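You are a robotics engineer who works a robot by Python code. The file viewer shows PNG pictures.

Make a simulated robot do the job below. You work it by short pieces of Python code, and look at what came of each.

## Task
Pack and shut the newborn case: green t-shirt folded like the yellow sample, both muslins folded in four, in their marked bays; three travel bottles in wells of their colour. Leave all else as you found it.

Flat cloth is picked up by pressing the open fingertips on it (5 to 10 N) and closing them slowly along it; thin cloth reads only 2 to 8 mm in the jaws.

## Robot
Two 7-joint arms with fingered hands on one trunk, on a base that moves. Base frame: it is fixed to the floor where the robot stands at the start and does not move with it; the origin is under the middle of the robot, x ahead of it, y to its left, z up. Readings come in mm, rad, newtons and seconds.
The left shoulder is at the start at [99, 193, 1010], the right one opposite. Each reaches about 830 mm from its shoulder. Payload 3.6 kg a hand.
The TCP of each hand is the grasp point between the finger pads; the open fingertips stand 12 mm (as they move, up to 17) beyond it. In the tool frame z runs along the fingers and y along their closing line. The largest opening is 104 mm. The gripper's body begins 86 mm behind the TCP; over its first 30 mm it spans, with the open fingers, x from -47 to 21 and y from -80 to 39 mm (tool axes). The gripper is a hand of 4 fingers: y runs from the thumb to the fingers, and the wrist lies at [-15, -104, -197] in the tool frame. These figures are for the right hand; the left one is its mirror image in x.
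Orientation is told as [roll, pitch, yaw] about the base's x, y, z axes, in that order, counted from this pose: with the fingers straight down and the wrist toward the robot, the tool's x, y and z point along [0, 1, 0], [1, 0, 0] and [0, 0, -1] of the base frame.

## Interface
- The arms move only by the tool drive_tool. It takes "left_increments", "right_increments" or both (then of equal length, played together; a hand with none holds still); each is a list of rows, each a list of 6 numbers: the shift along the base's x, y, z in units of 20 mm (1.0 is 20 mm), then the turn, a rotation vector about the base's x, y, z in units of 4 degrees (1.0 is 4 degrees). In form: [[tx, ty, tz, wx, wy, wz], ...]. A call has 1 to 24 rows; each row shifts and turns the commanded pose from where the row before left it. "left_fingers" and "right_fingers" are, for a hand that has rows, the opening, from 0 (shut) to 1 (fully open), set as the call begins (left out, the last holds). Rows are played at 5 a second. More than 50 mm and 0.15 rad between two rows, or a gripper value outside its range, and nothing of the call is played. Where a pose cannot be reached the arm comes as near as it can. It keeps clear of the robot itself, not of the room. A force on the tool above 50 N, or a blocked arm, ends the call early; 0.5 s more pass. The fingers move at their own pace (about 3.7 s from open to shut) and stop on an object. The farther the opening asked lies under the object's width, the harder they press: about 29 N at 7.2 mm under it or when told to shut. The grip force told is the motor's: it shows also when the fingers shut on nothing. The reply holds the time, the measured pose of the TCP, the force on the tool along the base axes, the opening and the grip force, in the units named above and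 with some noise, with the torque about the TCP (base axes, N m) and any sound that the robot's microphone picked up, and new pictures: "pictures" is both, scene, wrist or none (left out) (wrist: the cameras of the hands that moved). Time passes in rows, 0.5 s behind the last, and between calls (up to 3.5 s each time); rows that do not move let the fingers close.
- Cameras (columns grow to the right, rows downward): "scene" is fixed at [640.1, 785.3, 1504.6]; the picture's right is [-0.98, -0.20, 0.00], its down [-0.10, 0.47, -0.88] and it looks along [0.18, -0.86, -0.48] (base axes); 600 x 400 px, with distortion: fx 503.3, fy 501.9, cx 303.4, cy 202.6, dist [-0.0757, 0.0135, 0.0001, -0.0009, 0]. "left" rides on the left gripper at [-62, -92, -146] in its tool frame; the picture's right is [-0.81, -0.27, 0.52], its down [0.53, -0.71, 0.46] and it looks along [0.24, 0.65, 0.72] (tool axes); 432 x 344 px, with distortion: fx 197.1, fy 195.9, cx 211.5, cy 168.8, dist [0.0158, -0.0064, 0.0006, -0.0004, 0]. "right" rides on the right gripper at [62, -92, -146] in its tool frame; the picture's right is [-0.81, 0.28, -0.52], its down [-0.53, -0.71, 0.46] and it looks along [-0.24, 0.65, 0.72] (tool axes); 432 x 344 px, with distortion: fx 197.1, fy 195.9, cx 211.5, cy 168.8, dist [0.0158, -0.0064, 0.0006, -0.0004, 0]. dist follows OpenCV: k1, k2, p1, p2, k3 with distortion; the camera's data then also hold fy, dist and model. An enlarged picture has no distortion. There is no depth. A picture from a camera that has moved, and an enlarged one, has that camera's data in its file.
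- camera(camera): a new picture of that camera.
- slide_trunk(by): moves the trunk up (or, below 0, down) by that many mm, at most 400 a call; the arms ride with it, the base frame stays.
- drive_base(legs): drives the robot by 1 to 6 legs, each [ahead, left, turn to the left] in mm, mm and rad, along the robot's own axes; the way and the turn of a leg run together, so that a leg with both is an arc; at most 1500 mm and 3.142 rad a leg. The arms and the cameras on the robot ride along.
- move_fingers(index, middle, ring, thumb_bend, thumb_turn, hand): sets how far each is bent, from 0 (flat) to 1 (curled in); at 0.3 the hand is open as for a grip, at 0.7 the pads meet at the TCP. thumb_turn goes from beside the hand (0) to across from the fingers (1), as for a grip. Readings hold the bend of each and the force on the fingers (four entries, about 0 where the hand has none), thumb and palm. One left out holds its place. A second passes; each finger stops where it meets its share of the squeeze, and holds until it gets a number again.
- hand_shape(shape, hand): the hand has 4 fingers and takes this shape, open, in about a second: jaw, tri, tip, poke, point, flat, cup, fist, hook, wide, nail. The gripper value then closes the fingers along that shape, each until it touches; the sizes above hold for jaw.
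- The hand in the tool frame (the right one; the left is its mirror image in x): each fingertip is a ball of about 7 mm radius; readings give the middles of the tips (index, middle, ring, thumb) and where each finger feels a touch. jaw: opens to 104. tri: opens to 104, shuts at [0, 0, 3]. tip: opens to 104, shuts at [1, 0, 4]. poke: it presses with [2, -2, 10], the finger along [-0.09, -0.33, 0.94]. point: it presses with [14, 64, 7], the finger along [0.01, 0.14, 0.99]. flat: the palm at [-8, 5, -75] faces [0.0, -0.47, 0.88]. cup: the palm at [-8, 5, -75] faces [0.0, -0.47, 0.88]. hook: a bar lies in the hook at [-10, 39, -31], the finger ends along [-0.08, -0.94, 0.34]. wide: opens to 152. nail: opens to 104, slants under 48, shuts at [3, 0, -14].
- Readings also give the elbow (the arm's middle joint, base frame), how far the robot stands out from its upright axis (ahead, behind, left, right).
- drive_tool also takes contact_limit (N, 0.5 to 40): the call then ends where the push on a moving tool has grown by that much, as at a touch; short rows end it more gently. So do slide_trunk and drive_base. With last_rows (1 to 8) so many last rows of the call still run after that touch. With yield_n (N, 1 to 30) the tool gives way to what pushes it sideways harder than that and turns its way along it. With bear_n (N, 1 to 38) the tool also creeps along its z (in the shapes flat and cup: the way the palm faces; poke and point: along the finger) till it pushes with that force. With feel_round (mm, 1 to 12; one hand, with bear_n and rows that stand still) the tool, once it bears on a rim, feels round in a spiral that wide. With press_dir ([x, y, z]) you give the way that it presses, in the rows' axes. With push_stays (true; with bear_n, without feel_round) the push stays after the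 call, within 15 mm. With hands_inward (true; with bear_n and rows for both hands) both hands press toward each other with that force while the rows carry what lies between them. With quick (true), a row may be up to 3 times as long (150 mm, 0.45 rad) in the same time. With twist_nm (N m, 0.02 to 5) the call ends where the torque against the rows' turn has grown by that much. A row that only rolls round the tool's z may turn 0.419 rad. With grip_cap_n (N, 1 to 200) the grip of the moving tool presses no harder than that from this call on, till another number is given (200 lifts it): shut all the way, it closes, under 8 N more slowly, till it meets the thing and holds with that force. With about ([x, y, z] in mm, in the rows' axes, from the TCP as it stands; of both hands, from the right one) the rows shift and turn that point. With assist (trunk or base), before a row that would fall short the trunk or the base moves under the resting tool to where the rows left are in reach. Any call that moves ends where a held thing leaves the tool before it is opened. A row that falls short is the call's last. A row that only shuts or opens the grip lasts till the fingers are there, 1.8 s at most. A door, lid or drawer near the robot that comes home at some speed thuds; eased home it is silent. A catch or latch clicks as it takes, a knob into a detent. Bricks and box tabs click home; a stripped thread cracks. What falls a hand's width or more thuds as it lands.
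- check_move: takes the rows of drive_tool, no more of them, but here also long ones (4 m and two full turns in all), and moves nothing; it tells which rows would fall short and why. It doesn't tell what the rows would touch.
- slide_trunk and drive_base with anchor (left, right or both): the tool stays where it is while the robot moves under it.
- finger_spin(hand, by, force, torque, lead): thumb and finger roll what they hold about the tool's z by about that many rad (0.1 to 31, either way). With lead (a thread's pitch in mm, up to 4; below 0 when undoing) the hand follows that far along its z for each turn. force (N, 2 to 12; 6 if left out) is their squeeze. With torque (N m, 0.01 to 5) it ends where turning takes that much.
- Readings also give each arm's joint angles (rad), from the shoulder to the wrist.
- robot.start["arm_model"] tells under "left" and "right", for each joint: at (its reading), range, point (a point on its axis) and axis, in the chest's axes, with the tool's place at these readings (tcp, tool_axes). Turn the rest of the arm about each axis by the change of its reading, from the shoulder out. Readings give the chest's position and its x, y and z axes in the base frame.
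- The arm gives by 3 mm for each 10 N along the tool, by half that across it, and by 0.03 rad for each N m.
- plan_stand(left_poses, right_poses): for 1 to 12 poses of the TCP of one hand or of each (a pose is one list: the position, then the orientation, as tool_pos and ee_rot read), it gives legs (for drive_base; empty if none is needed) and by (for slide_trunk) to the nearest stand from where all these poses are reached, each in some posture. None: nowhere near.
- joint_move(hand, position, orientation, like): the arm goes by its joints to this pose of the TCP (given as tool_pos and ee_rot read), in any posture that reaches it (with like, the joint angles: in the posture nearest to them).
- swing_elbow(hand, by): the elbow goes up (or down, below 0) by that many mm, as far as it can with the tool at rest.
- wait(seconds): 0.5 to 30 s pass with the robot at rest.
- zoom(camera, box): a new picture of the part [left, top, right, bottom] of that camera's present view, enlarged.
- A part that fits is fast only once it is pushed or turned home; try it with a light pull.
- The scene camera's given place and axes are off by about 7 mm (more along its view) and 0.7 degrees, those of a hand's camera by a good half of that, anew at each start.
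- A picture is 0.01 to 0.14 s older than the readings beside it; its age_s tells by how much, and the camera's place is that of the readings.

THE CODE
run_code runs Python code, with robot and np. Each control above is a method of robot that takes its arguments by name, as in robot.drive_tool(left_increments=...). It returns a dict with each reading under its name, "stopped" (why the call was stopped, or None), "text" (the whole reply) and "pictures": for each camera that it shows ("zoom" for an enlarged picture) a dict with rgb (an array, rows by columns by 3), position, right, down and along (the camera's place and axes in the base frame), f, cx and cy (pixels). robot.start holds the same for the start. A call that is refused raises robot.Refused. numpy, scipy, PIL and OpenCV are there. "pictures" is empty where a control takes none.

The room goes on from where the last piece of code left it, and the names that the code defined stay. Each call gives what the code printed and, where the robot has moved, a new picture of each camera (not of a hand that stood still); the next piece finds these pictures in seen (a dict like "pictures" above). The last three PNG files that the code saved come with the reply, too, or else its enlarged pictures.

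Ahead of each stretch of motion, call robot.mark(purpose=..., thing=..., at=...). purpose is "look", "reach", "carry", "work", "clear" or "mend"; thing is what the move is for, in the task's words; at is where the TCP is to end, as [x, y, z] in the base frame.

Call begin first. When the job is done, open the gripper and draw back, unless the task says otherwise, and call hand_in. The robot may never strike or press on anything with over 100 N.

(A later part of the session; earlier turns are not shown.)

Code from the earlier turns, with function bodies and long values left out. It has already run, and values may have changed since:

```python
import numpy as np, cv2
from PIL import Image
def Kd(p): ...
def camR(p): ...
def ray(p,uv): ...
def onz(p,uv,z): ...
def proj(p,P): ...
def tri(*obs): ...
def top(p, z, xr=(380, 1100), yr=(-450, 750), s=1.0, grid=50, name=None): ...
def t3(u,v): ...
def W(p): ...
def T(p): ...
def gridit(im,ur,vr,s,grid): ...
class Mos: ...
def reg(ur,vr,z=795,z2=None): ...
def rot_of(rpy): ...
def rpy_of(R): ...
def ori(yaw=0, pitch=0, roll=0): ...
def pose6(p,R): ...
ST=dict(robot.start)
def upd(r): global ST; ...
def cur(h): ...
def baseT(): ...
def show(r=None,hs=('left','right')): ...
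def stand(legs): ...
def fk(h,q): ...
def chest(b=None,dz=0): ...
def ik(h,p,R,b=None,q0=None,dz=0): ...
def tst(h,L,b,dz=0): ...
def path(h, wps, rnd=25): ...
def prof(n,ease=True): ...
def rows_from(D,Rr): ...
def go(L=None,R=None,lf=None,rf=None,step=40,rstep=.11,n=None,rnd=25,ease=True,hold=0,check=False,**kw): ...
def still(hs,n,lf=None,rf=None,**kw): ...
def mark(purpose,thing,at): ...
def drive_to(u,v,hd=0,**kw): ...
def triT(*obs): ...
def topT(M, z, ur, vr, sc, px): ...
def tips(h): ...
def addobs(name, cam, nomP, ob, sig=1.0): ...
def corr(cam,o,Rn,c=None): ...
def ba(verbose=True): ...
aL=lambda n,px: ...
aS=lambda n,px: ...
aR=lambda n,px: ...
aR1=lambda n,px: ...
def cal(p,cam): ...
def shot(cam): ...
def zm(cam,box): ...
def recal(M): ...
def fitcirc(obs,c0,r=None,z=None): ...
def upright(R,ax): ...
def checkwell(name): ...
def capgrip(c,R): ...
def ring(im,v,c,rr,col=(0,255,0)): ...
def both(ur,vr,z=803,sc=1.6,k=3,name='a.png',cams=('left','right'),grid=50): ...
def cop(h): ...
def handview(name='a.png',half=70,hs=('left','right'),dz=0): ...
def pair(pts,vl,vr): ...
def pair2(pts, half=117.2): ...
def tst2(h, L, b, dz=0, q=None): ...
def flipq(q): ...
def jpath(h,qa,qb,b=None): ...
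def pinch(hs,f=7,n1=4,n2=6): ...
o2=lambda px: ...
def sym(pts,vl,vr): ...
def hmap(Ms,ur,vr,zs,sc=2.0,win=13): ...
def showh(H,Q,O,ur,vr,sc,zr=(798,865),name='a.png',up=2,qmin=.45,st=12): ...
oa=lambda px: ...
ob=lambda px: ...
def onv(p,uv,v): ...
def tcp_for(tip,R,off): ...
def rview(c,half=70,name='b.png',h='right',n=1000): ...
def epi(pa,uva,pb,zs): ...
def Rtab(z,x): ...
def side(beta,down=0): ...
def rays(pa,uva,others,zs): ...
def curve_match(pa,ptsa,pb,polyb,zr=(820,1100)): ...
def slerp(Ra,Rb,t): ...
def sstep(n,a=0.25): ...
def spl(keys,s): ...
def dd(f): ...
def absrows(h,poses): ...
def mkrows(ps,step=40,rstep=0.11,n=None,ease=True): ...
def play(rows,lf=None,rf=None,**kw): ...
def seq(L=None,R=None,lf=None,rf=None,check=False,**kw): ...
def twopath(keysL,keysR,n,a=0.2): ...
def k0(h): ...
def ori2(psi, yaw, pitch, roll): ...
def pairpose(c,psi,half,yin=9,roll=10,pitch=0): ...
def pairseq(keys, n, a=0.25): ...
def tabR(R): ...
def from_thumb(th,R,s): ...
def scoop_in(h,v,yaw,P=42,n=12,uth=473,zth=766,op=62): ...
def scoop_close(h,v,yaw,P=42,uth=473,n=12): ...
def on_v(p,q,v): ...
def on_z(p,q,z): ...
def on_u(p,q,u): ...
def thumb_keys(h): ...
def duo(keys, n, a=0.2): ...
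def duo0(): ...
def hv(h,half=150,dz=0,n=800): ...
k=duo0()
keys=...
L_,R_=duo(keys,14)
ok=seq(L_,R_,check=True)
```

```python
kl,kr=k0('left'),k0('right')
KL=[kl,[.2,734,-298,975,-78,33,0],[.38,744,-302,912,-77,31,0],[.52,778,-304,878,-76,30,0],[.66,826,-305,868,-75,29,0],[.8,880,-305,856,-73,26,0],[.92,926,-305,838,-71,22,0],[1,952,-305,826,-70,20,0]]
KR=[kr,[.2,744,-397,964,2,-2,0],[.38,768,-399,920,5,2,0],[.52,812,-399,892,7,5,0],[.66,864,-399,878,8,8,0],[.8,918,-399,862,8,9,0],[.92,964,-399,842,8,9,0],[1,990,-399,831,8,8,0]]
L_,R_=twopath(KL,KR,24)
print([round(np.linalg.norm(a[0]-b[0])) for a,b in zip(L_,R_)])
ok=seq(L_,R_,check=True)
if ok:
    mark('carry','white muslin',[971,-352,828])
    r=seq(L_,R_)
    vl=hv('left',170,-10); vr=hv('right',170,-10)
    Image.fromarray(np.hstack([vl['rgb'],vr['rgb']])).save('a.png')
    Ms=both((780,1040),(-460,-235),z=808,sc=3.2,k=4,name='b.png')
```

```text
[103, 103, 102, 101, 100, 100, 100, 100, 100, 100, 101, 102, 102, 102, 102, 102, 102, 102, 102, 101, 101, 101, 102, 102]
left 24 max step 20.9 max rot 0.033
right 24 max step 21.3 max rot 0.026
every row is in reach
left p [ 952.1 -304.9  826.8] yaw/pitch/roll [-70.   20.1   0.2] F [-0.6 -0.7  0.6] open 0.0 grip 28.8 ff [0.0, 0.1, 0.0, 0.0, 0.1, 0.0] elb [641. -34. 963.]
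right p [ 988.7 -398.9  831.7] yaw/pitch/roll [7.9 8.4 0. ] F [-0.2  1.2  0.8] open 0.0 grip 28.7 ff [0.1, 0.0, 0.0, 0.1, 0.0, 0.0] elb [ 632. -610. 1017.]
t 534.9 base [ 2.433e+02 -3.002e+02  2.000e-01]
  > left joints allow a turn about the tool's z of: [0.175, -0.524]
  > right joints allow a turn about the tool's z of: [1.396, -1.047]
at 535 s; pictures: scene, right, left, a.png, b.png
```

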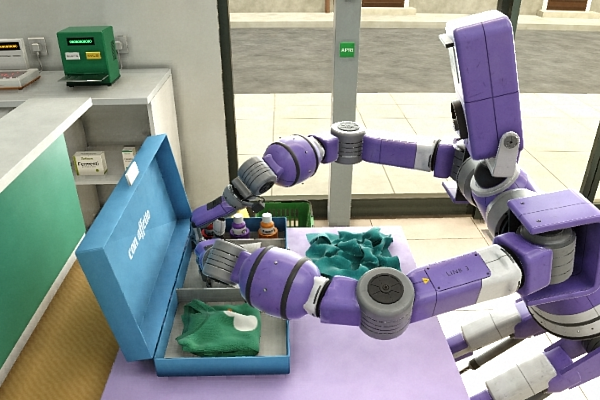

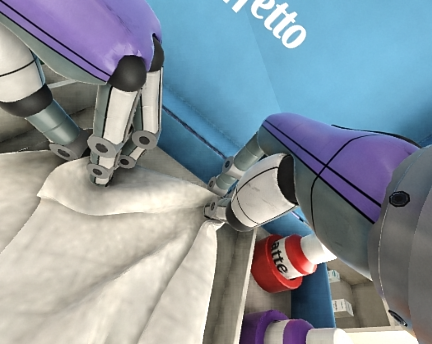

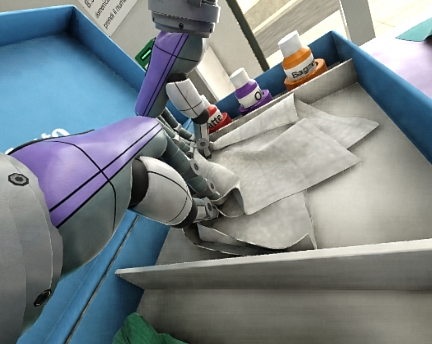

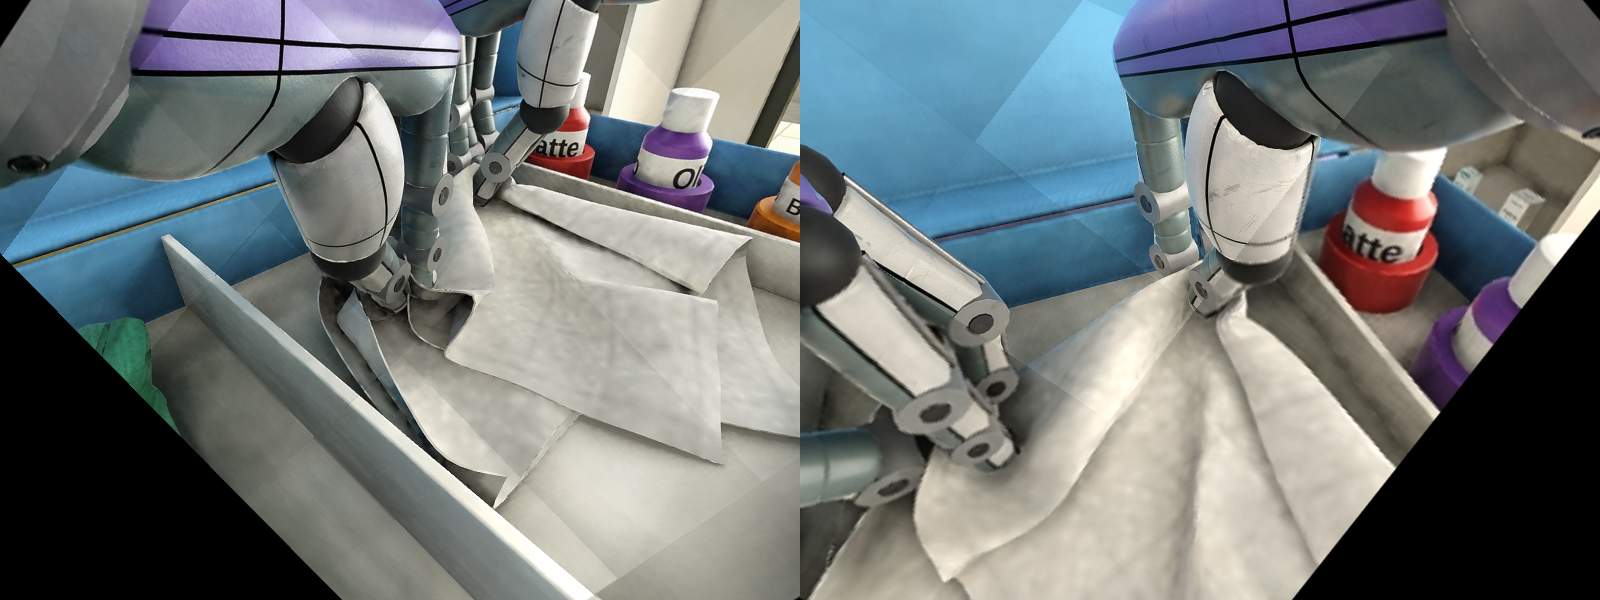

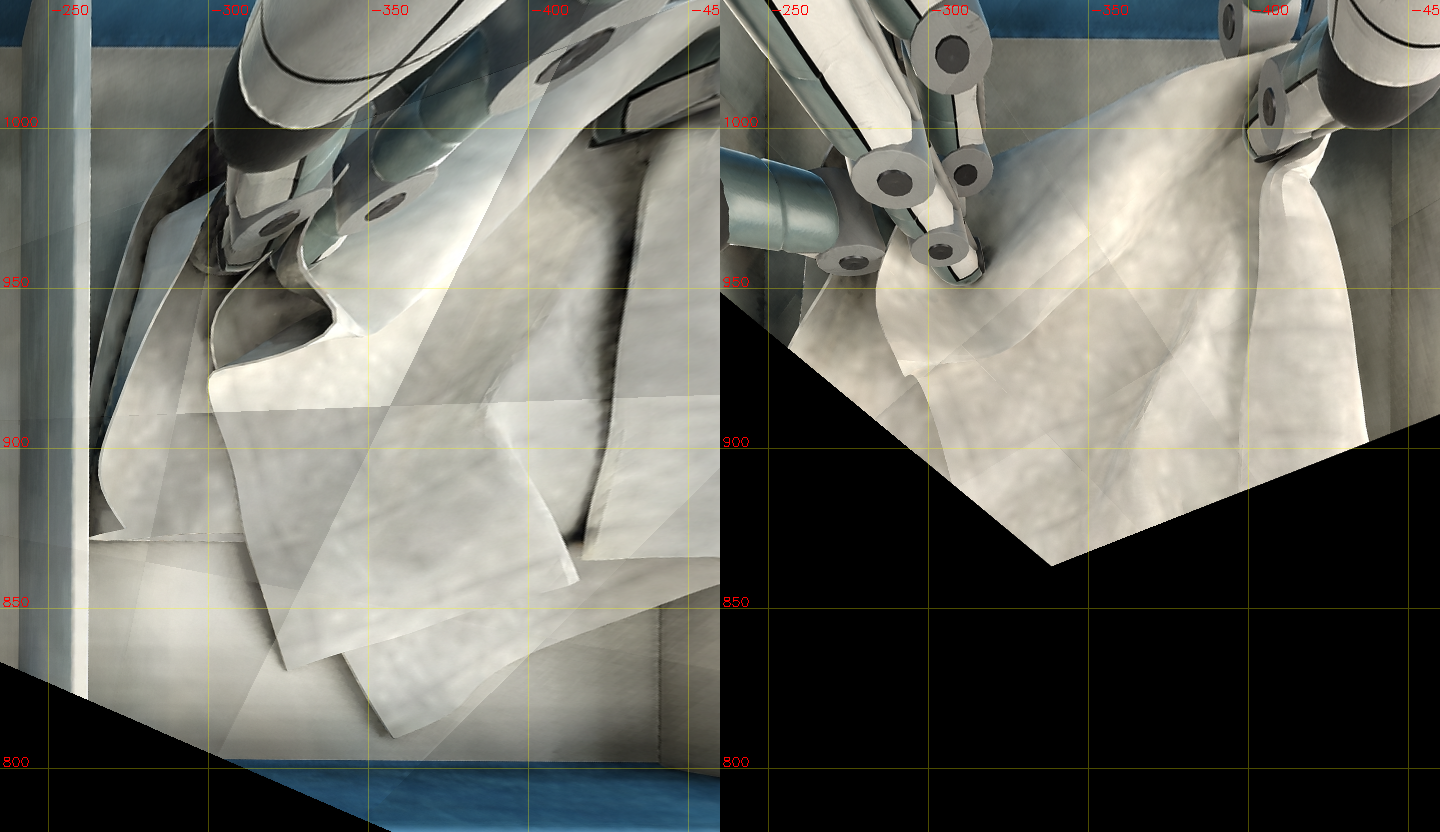

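```python
kl,kr=k0('left'),k0('right')
KL=[kl,[.14,925,-302,885,-73,24,0],[.32,865,-297,975,-76,27,0],[.46,806,-292,1008,-78,28,0],[.54,794,-291,985,-78,28,0],[.64,800,-290,945,-78,28,0],[.8,835,-290,890,-77,28,0],[1,880,-290,856,-75,27,0]]
KR=[kr,[.14,950,-400,888,8,6,0],[.32,875,-398,975,8,2,0],[.46,808,-394,1008,8,0,0],[.54,794,-393,987,8,0,0],[.64,798,-392,948,8,2,0],[.8,830,-391,895,8,6,0],[1,874,-391,864,8,10,0]]
L_,R_=twopath(KL,KR,24,a=0.12)
print([round(np.linalg.norm(a[0]-b[0])) for a,b in zip(L_,R_)])
ok=seq(L_,R_,check=True)
if ok:
    mark('mend','white muslin',[877,-341,860])
    r=seq(L_,R_)
    ML=Mos('left',pts=reg((740,900),(-420,-240),800,870),k=4); vl=ML.view([795,-310,840],80,900)
    MR=Mos('right',pts=reg((740,900),(-420,-240),800,870),k=4); vr=MR.view([795,-310,840],100,900)
    MS=Mos('scene',pts=reg((740,900),(-420,-240),800,870),k=6); vs=MS.view([795,-310,840],80,900)
    Image.fromarray(np.hstack([vl['rgb'],vr['rgb']])).save('a.png'); Image.fromarray(vs['rgb']).save('b.png')
```

```text
[101, 101, 101, 101, 101, 101, 101, 101, 102, 102, 102, 102, 102, 102, 102, 102, 101, 101, 101, 101, 101, 101, 101, 101]
left 24 max step 29.9 max rot 0.026
right 24 max step 31.5 max rot 0.021
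every row is in reach
left p [ 880.4 -290.2  855.1] yaw/pitch/roll [-74.8  26.7  -0.2] F [-0.3 -1.2  0.2] open 0.0 grip 29.5 ff [0.0, 0.0, 0.0, 0.0, 0.1, 0.0] elb [607.  45. 949.]
right p [ 874.7 -391.4  863.6] yaw/pitch/roll [8.  9.7 0.1] F [0.8 1.5 0.5] open 0.0 grip 29.3 ff [0.1, 0.1, 0.1, 0.0, 0.0, 0.1] elb [ 595. -675. 1040.]
t 540.2 base [ 2.433e+02 -3.002e+02  2.000e-01]
  > left joints allow a turn about the tool's z of: [0.873, -0.349]
  > right joints allow a turn about the tool's z of: [2.618, -2.443]
at 540 s; pictures: scene, right, left, a.png, b.png
```

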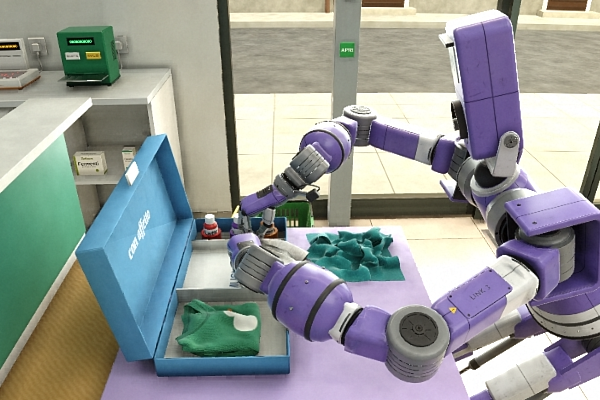

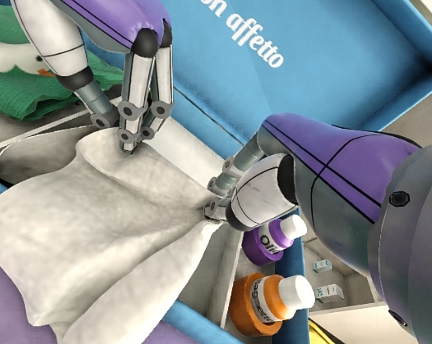

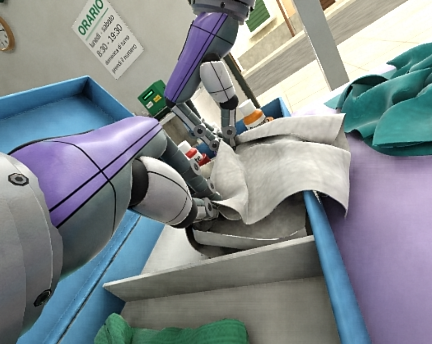

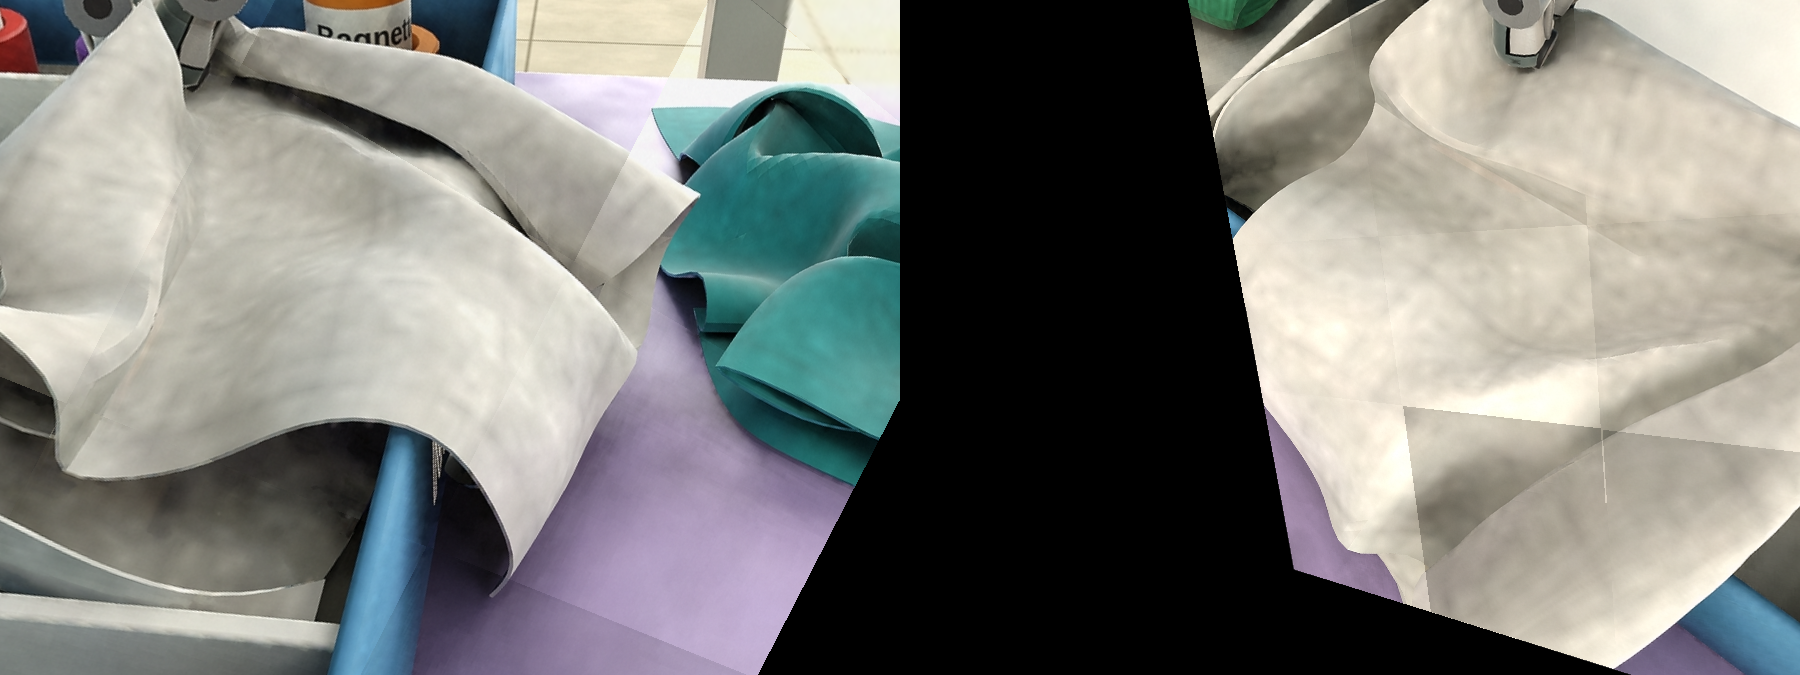

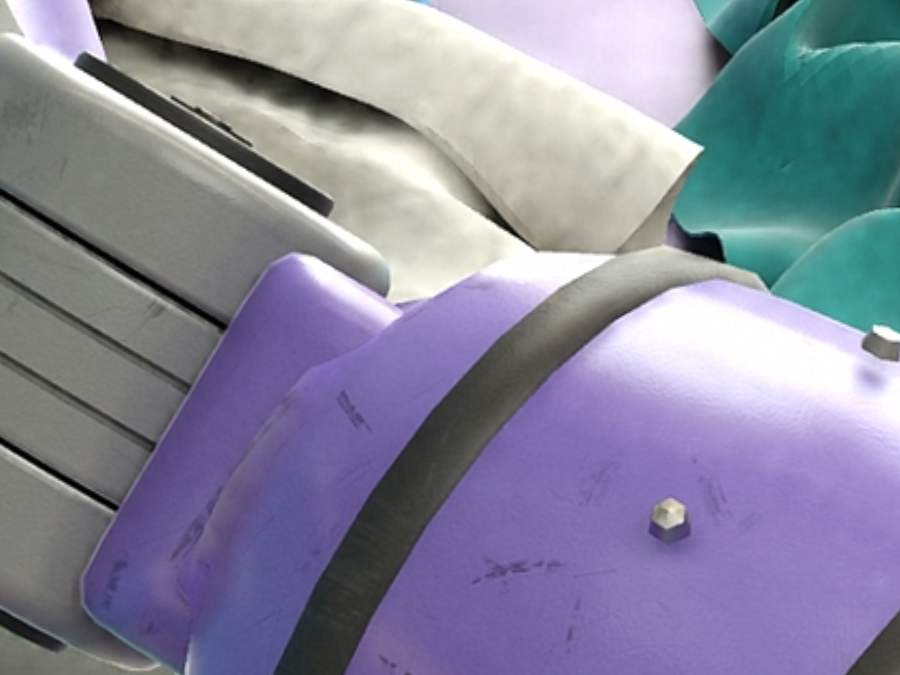

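```python
kl,kr=k0('left'),k0('right')
Rp=ori(-18,30); pp=from_thumb([742,-272,846],Rp,39); print(pp)
KL=[kl,[.16,880,-292,858,-75,27,0],[.3,879,-280,866,-74,25,0],[.45,868,-258,888,-66,22,0],[.7,820,-258,900,-42,24,0],[1,*pp,-18,30,0]]
KR=[kr,[.16,875,-391,864,8,10,0],[.3,876,-392,874,8,9,0],[.5,876,-400,915,10,8,0],[1,850,-440,975,20,8,0]]
L_,R_=twopath(KL,KR,20,a=0.12)
ok=seq(L_,R_,check=True)
if ok:
    mark('reach','white muslin, end corner',pp)
    r=seq(L_,R_,lf=52,rf=36)
    ML=Mos('left',pts=reg((740,900),(-420,-240),800,870),k=4); vl=ML.view([790,-320,835],80,900)
    MR=Mos('right',pts=reg((740,900),(-420,-240),800,870),k=4); vr=MR.view([810,-340,840],110,900)
    Image.fromarray(np.hstack([vl['rgb'],vr['rgb']])).save('a.png')
```

```text
[ 772.83799874 -282.01987318  867.83826859]
left 20 max step 14.9 max rot 0.103
right 20 max step 13.7 max rot 0.023
every row is in reach
left p [ 772.4 -281.4  868.5] yaw/pitch/roll [-18.1  30.5   0. ] F [-0.2 -0.  -0.2] open 51.3 grip 0.1 ff [0.0, 0.0, 0.1, 0.1, 0.0, 0.0] elb [587.  80. 959.]
right p [ 850.4 -440.3  975.7] yaw/pitch/roll [20.1  8.2 -0.1] F [0.5 0.4 0.6] open 34.6 grip 0.0 ff [0.1, 0.1, 0.0, 0.0, 0.0, 0.0] elb [ 553. -714. 1080.]
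t 544.9 base [ 2.433e+02 -3.002e+02  2.000e-01]
  > left joints allow a turn about the tool's z of: [1.047, -0.698]
  > right joints allow a turn about the tool's z of: [2.618, -1.92]
at 545 s; pictures: scene, right, left, a.png
```

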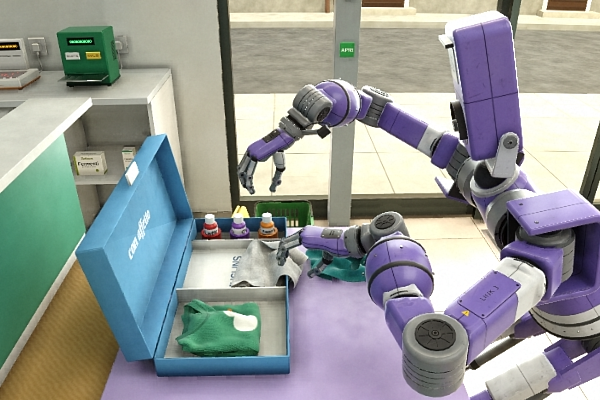

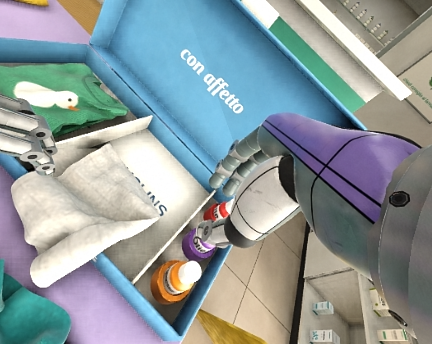

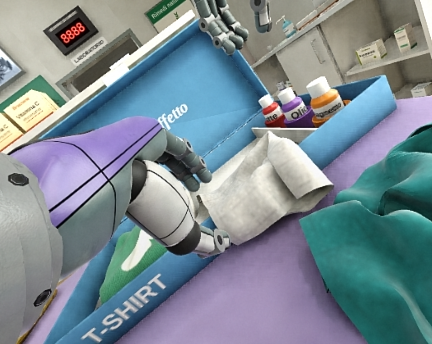

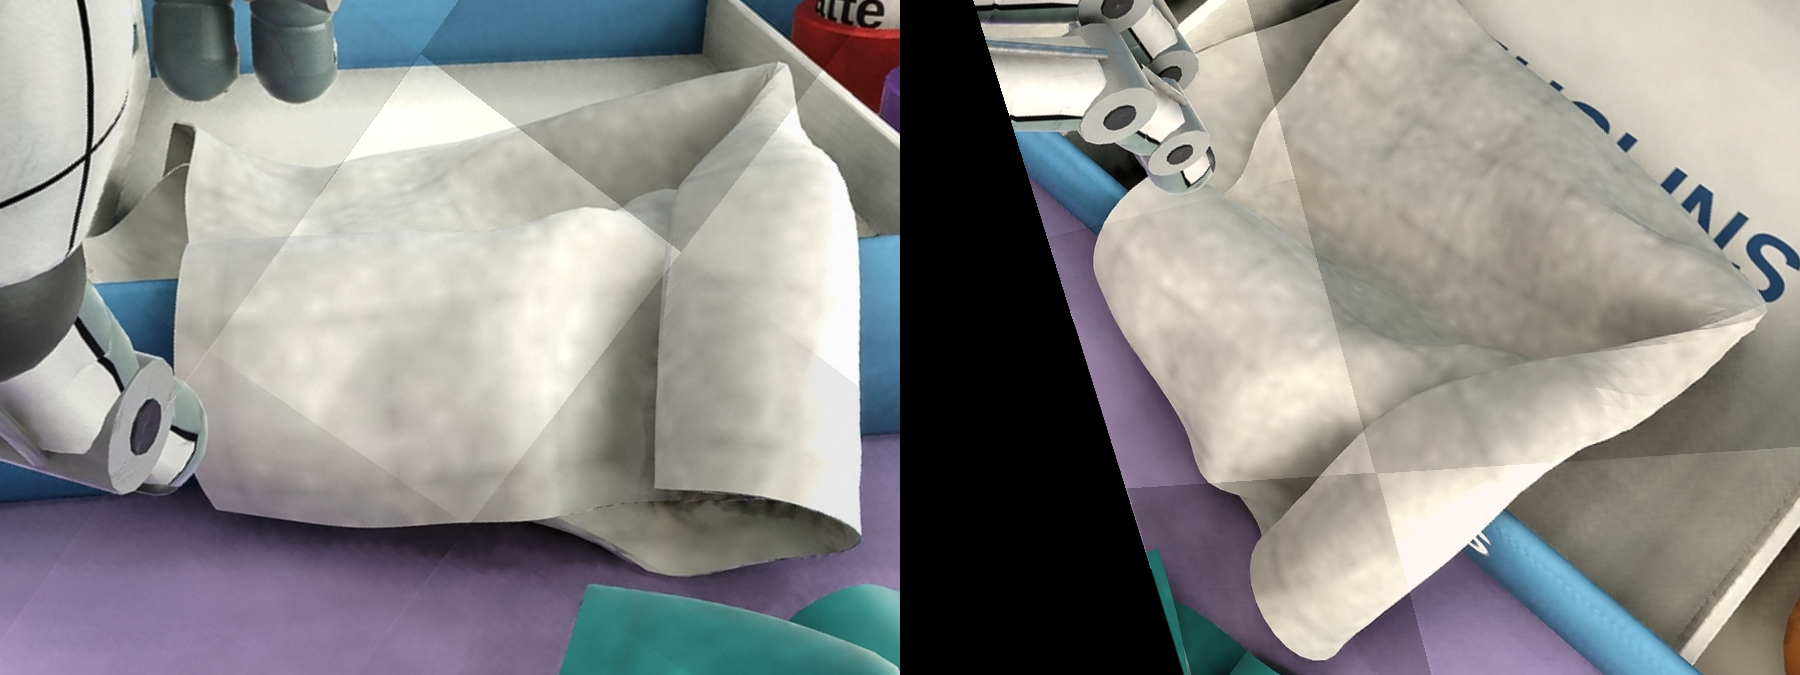

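```python
MS=Mos('scene',pts=reg((740,900),(-420,-240),800,870),k=6); vs=MS.view([800,-310,835],70,900)
g=vs['rgb'].astype(float)/255
Image.fromarray((255*g**0.7).astype(np.uint8)).save('b.png')
```

```text
at 545 s; pictures: b.png
```

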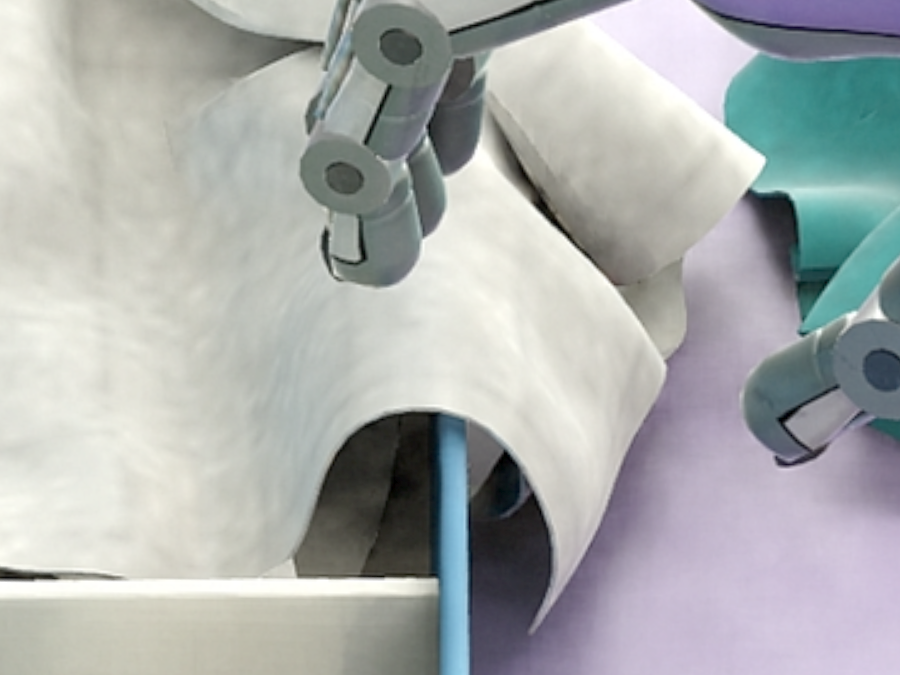

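```python
print('top corner',triT((vl,(218,510)),(vs,(531,636))))
print('roll tip',triT((vl,(657,488)),(vs,(615,286))))
print('roll right',triT((vl,(860,540)),(vs,(765,160))))
print('2nd low',triT((vl,(670,575)),(vs,(684,345))))
for z in (800,805,815,825): print('2nd corner z',z,on_z(vs,(490,518),z).round(0), on_z(vs,(522,500),z).round(0))
print('top edge at wall',on_z(vs,(450,411),851).round(0))
curve_match(vl,[(300,522),(380,527),(470,522),(540,518)],vs,[(531,636),(570,580),(610,500),(640,420),(666,372),(640,315),(615,286)],(795,880))
```

```text
top corner (array([ 787.9, -276.3,  802.4]), [0.1, 0.1])
roll tip (array([ 772.4, -355.1,  811.7]), [0.4, 0.4])
roll right (array([ 747. , -380.9,  818.4]), [0.5, 0.5])
2nd low (array([ 761.3, -355. ,  800.5]), [0.2, 0.2])
2nd corner z 800 [ 794. -309.  800.] [ 789. -314.  800.]
2nd corner z 805 [ 794. -303.  805.] [ 789. -307.  805.]
2nd corner z 815 [ 794. -290.  815.] [ 789. -294.  815.]
2nd corner z 825 [ 794. -277.  825.] [ 789. -281.  825.]
top edge at wall [ 801. -269.  851.]
(300, 522) [ 780.8 -291.3  803.6] 1.4
(380, 527) [ 775.3 -305.4  805.4] 0.4
(470, 522) [ 769.8 -320.8  809.4] 1.3
(540, 518) [ 765.5 -332.3  812.5] 1.0
at 545 s; pictures: none, as the robot has not moved
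```

```python
MR=Mos('right',pts=reg((780,950),(-430,-250),800,870),k=4); vr=MR.view([865,-335,830],100,900)
MS=Mos('scene',pts=reg((780,950),(-430,-250),800,870),k=6); vs=MS.view([865,-335,830],100,900)
Image.fromarray(np.hstack([vr['rgb'],vs['rgb']])).save('a.png')
```

```text
at 545 s; pictures: a.png
```

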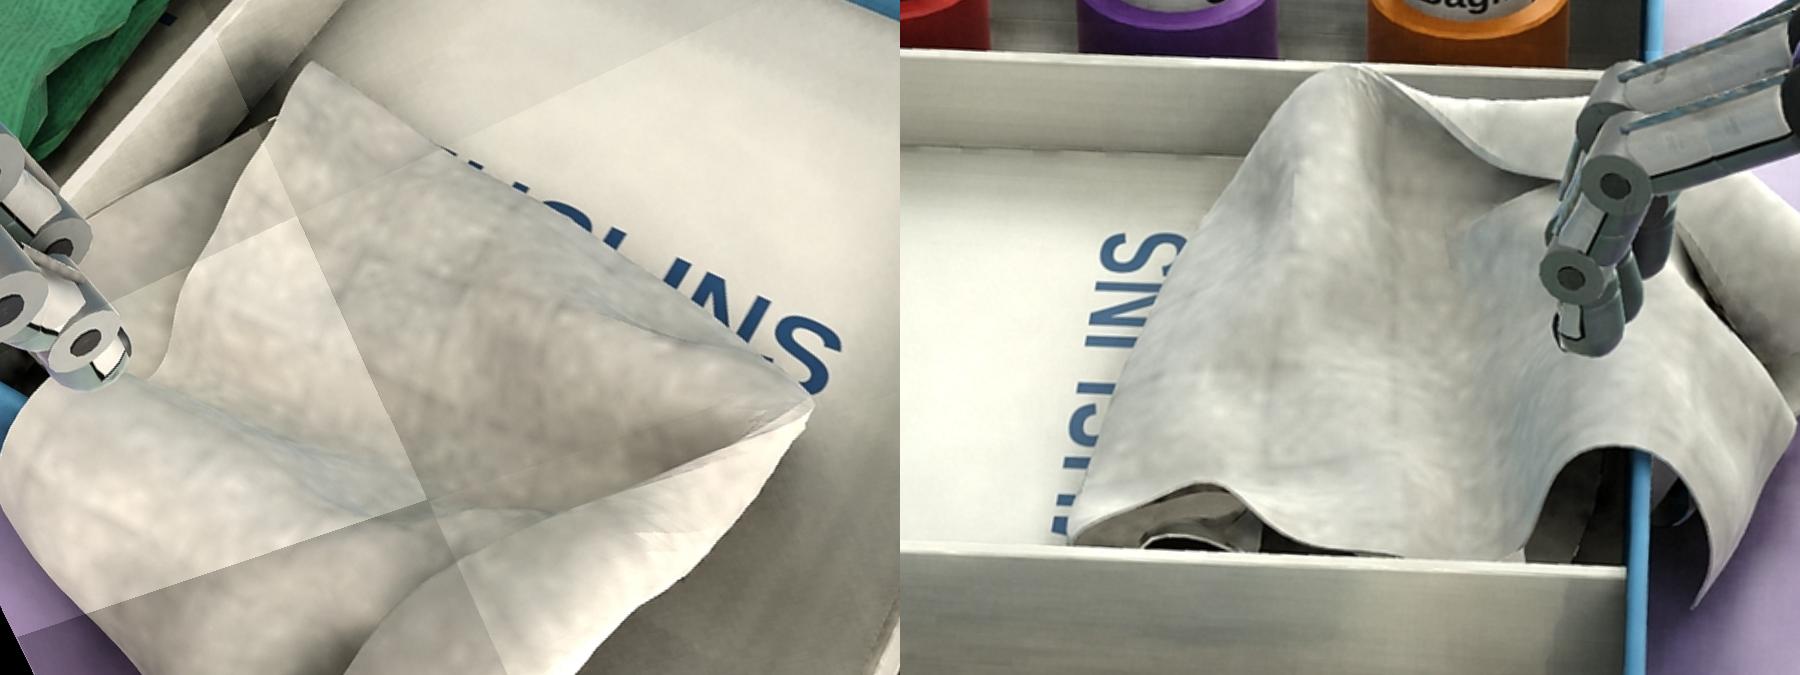

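```python
for px in [(312,62),(440,148),(600,230),(740,340)]: print(px,on_z(vr,px,812).round(0))
for px in [(170,540),(200,420),(260,300),(310,210)]: print(px,on_z(vs,px,810).round(0))
print(triT((vr,(813,402)),(vs,(455,66))))
```

```text
(312, 62) [ 930. -254.  812.]
(440, 148) [ 922. -298.  812.]
(600, 230) [ 920. -346.  812.]
(740, 340) [ 908. -389.  812.]
(170, 540) [ 923. -284.  810.]
(200, 420) [ 921. -328.  810.]
(260, 300) [ 911. -375.  810.]
(310, 210) [ 903. -413.  810.]
(array([ 871. , -410.8,  855.5]), [3.6, 3.6])
at 545 s; pictures: none, as the robot has not moved
```

```python
Rr=ori(8,-3); th=np.array([886,-328,817.]); p1=from_thumb(th,Rr,30); print(p1)
mark('reach','white muslin',p1)
go(R=[(p1+[-8,-12,70],Rr),(p1+[0,0,10],Rr)],rf=45,check=True)
r=go(R=[(p1+[-8,-12,70],Rr),(p1+[0,0,10],Rr)],rf=45,step=30)
r=go(R=[(p1+[0,0,-6],Rr)],n=4,ease=False,contact_limit=2)
print(tips('right').round(1), ST['right_touch'])
```

```text
[ 915.80726011 -323.81086278  818.12622106]
7 rows: every row is in reach
right fingertips at the last pose, as now bent (base frame): [[988.0, -72.0, 823.0], [994.0, -88.0, 823.0], [1002.0, -103.0, 827.0], [943.0, -97.0, 826.0]]
right p [ 915.  -323.3  827.6] yaw/pitch/roll [ 8.3 -3.2  0.2] F [-0.1  0.2  0. ] open 42.2 grip 0.1 ff [0.1, 0.2, 0.0, 0.0, 0.0, 0.1] elb [ 642. -577. 1036.]
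t 547.1 base [ 2.433e+02 -3.002e+02  2.000e-01]
  > right joints allow a turn about the tool's z of: [1.396, -1.396]
STOPPED: stopped in row 4 (right hand): the force on the tool changed by as much as was asked; the commanded pose now lies on the row's line, as far along as the tool got
right p [ 915.8 -323.2  818.6] yaw/pitch/roll [ 7.9 -3.1  0.2] F [-0.   0.3  0.4] open 43.7 grip 0.0 ff [0.4, 0.0, 0.0, 0.0, 0.0, 0.0] elb [ 643. -577. 1031.]
t 548.5 base [ 2.433e+02 -3.002e+02  2.000e-01]
  > right joints allow a turn about the tool's z of: [1.396, -1.396]
  > stopped in row 4 (right hand): the force on the tool changed by as much as was asked; the commanded pose now lies on the row's line, as far along as the tool got
[[ 943.8 -313.2  812.9]
 [ 945.4 -330.4  812.5]
 [ 948.6 -347.4  816.4]
 [ 886.  -327.6  816.9]] [[9.5, 31.7, 12.4], None, None, None]
at 549 s; pictures: scene, right
```

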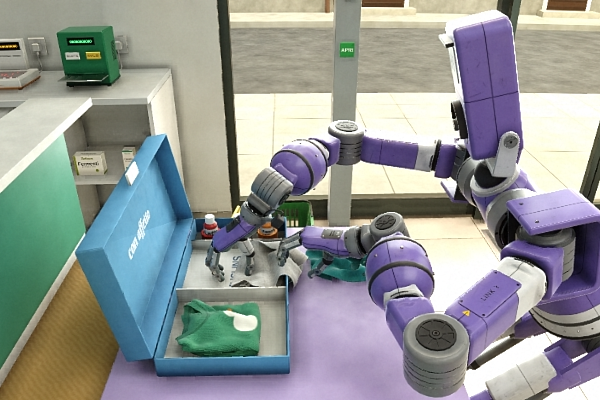

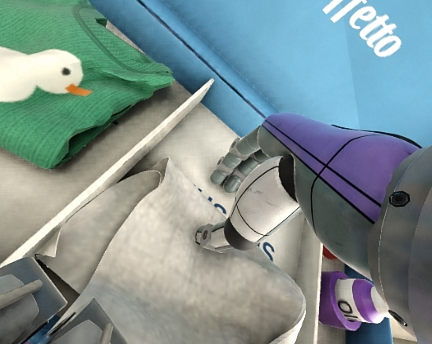

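```python
th,s0=thumb_keys('right'); th=th+[0,0,1]
P=[(from_thumb(th,Rr,max(8,s0-2.7*(i+0.3))),Rr) for i in range(1,10)]
pe=P[-1][0]
P+=[(pe,Rr),(pe+[2,0,3],Rr),(pe+[8,0,7],Rr),(pe+[15,0,10],Rr),(pe+[22,0,12],Rr),(pe+[27,0,13],Rr),(pe+[29,0,13],Rr)]
mark('work','white muslin',P[-1][0])
r=seq(R=P,rf=0)
ML=Mos('left',pts=reg((740,900),(-420,-240),800,870),k=4); vl=ML.view([790,-320,835],80,900)
MS=Mos('scene',pts=reg((740,900),(-420,-240),800,870),k=6); vs=MS.view([800,-310,835],70,900)
Image.fromarray(np.hstack([vl['rgb'],(255*(vs['rgb']/255.)**0.7).astype(np.uint8)])).save('a.png')
```

```text
right p [ 923.1 -326.6  833.4] yaw/pitch/roll [ 7.8 -2.8 -0.3] F [-0.1  0.4  0.1] open 0.0 grip 2.9 ff [0.1, 0.0, 0.1, 0.0, 0.0, 0.1] elb [ 643. -574. 1035.]
t 552.5 base [ 2.433e+02 -3.002e+02  2.000e-01]
  > right joints allow a turn about the tool's z of: [1.222, -1.222]
at 552 s; pictures: scene, right, a.png
```

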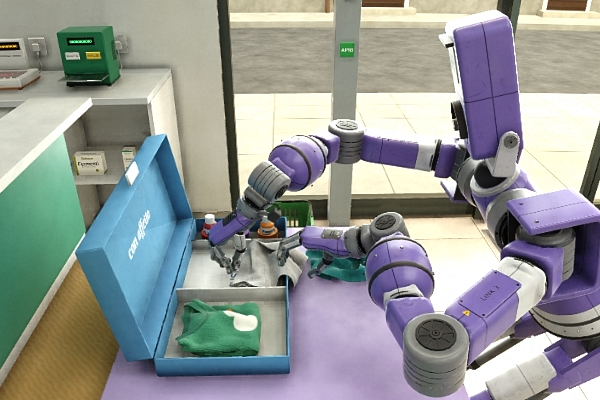

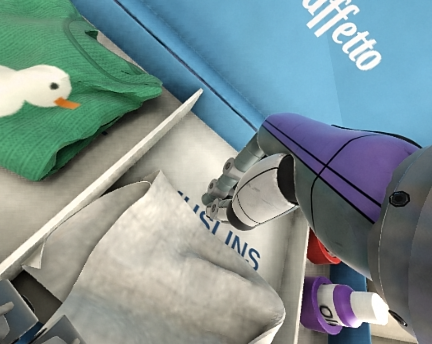

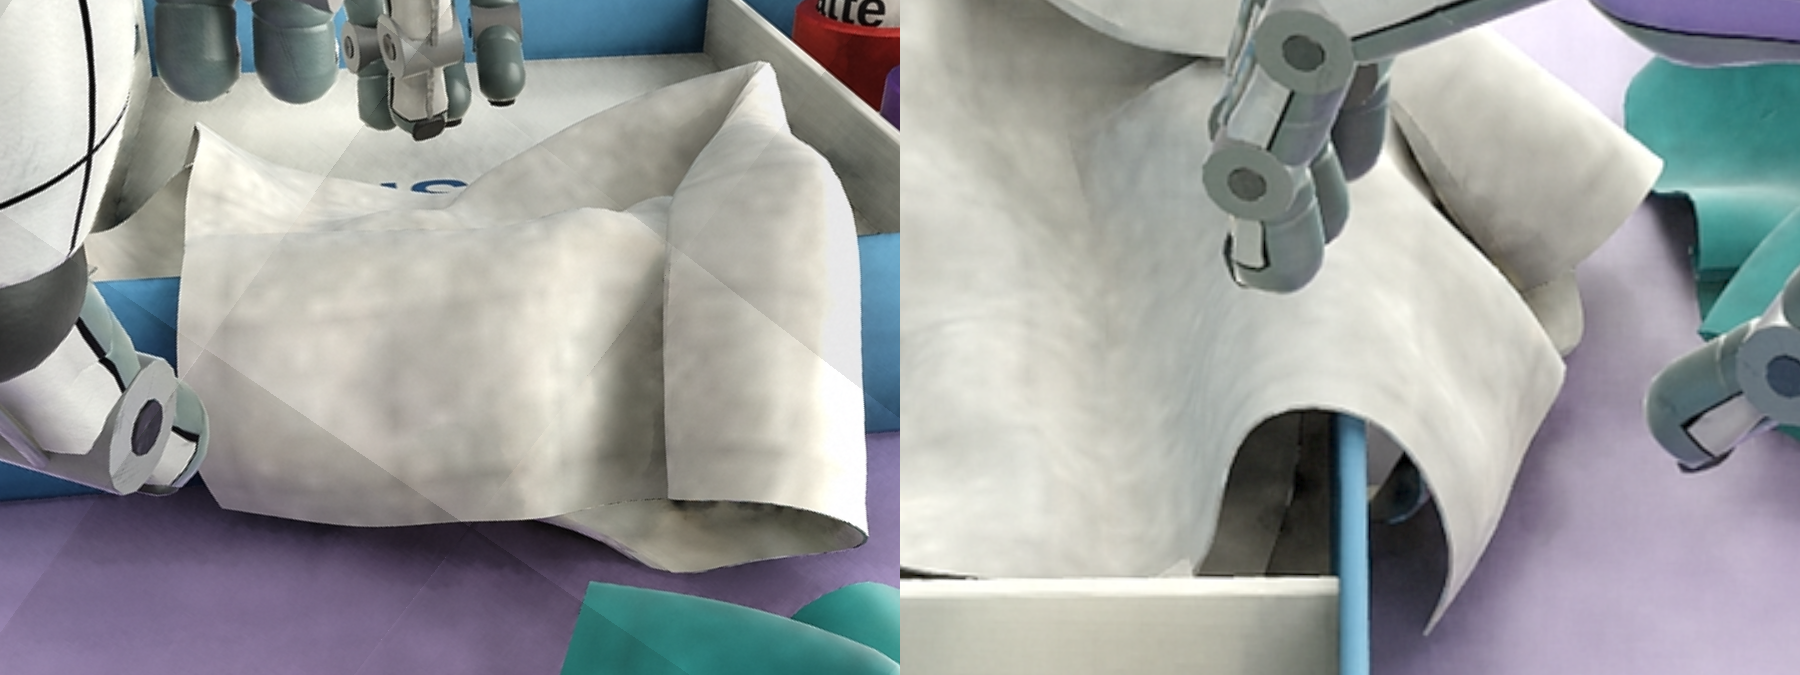

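```python
MR=Mos('right',pts=reg((820,950),(-430,-250),800,870),k=4); vr=MR.view([880,-330,820],80,900)
MS=Mos('scene',pts=reg((780,950),(-430,-250),800,870),k=6); vs=MS.view([865,-335,830],100,900)
Image.fromarray(np.hstack([vr['rgb'],vs['rgb']])).save('a.png')
Image.fromarray(MR.top(810,(820,960),(-430,-240),4,20)).save('b.png')
print(robot.start['text'][:10]); print(ST['right_grasp_force'])
```

```text
t: 0.0
lef
2.9
at 552 s; pictures: a.png, b.png
```

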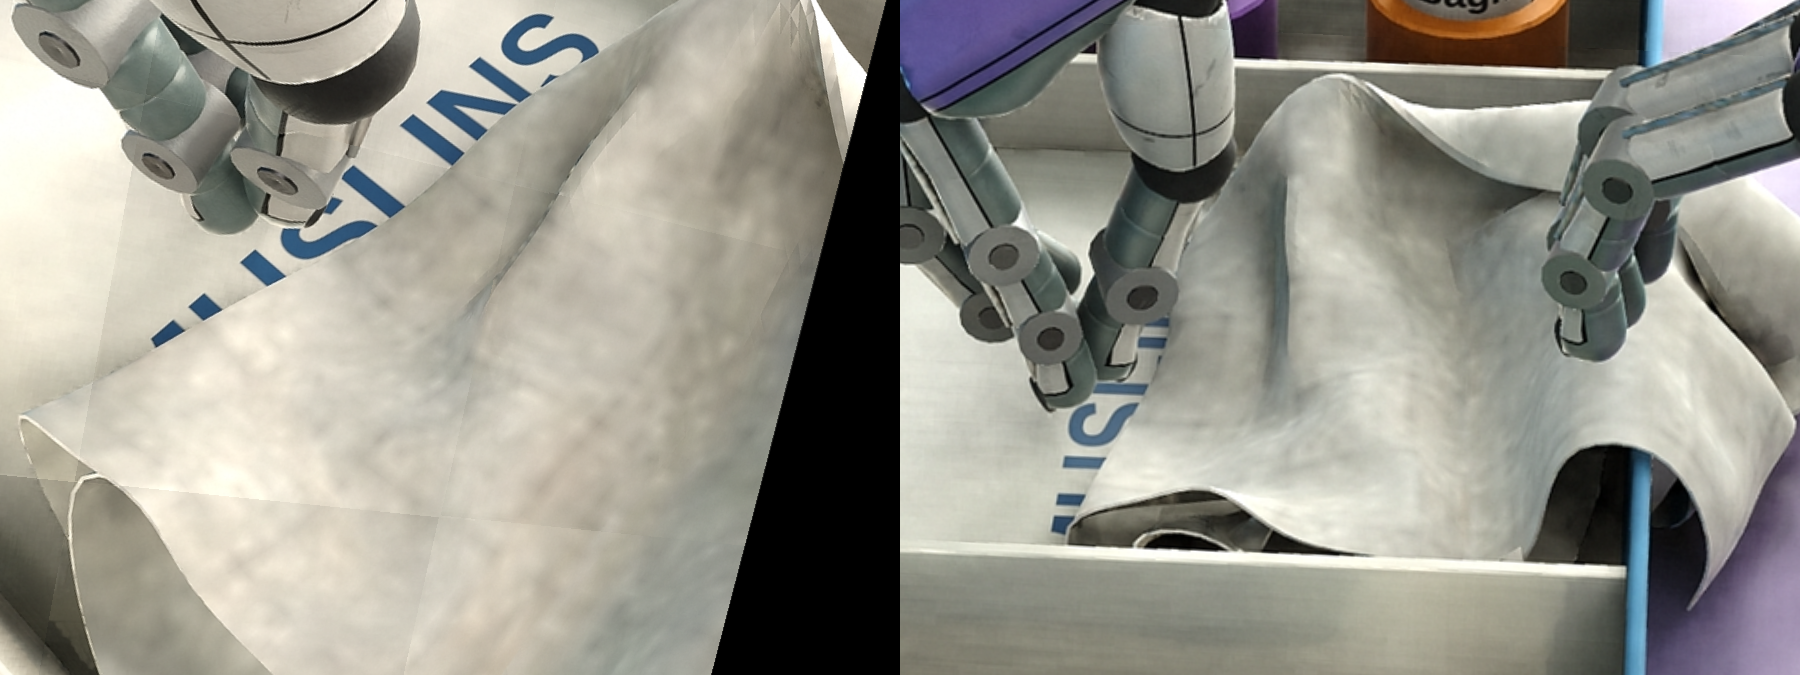

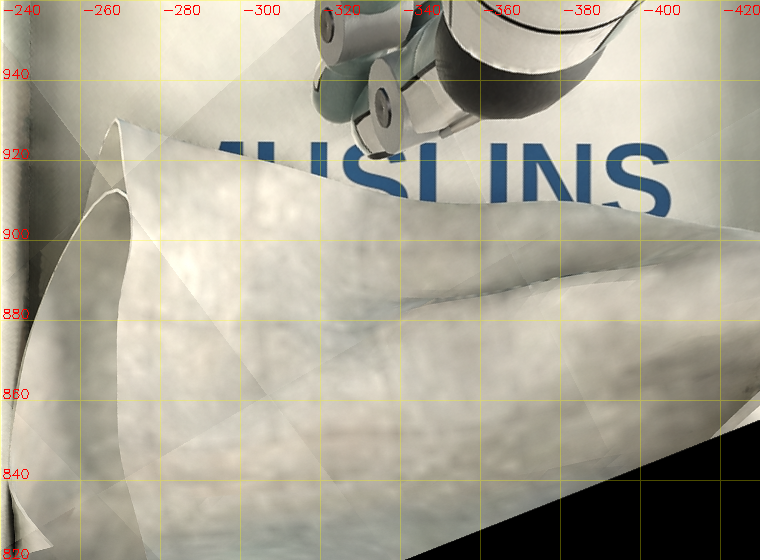

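```python
Rr=ori(8,-0.5); th=np.array([873,-303,815.]); p1=from_thumb(th,Rr,32); print(p1)
mark('mend','white muslin',p1)
p0=cur('right')[0]
r=go(R=[(p0+[-4,6,10],None),(p1+[0,0,22],Rr),(p1+[0,0,6],Rr)],rf=50,n=10,rnd=10)
r=still(['right'],4,bear_n=6); print(cop('right'),tips('right').round(1),ST['right_touch'])
```

```text
[ 904.71070394 -298.5433512   817.42064806]
right p [ 905.8 -299.   823.5] yaw/pitch/roll [ 8.1 -0.7  0. ] F [-0.   0.3  0.1] open 49.8 grip 0.0 ff [0.0, 0.1, 0.1, 0.1, 0.0, 0.0] elb [ 645. -568. 1034.]
t 555.4 base [ 2.433e+02 -3.002e+02  2.000e-01]
  > right joints allow a turn about the tool's z of: [1.396, -1.396]
right p [ 905.9 -298.5  817.9] yaw/pitch/roll [ 8.2 -0.7  0.1] F [0.1 0.4 5.9] open 49.8 grip 0.1 ff [0.1, 0.0, 0.0, 0.0, 0.1, 0.1] elb [ 646. -568. 1031.]
t 556.4 base [ 2.433e+02 -3.002e+02  2.000e-01]
  > right joints allow a turn about the tool's z of: [1.047, -1.396]
[-10.5 -42.8] [[ 937.9 -288.3  813.9]
 [ 938.7 -304.8  814. ]
 [ 941.4 -321.3  817.3]
 [ 873.4 -303.5  815.7]] [[9.5, 31.7, 12.4], None, None, None]
at 556 s; pictures: scene, right
```

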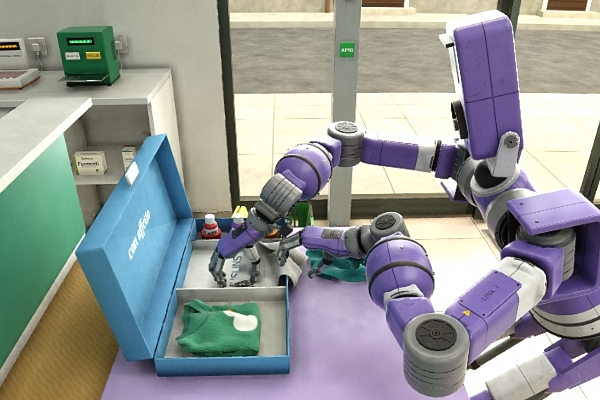

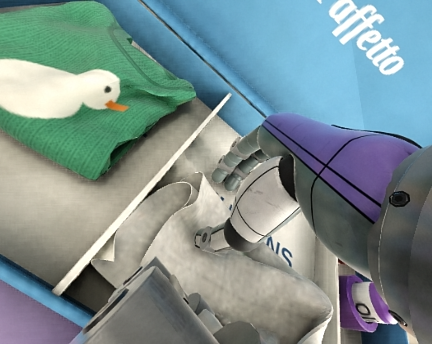

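```python
mark('work','white muslin',cur('right')[0])
r=still(['right'],7,rf=0,bear_n=6); print(cop('right'),ST['right_touch'])
ML=Mos('left',pts=reg((740,900),(-420,-240),800,870),k=4); vl=ML.view([790,-320,835],80,900)
MS=Mos('scene',pts=reg((740,930),(-420,-240),800,870),k=6); vs=MS.view([840,-310,835],95,900)
Image.fromarray(np.hstack([vl['rgb'],(255*(vs['rgb']/255.)**0.7).astype(np.uint8)])).save('a.png')
Image.fromarray(hv('right',70)['rgb']).save('b.png')
```

```text
right p [ 906.  -298.3  816.6] yaw/pitch/roll [ 8.2 -0.6  0. ] F [ 1.7 -0.3  5.4] open 0.0 grip 29.2 ff [0.0, 0.0, 0.0, 0.0, 0.0, 0.0] elb [ 646. -567. 1030.]
t 560.1 base [ 2.433e+02 -3.002e+02  2.000e-01]
  > right joints allow a turn about the tool's z of: [1.047, -1.396]
[-11.4 -16.3] [[9.5, 31.7, 12.4], None, None, None]
at 560 s; pictures: scene, right, a.png, b.png
```

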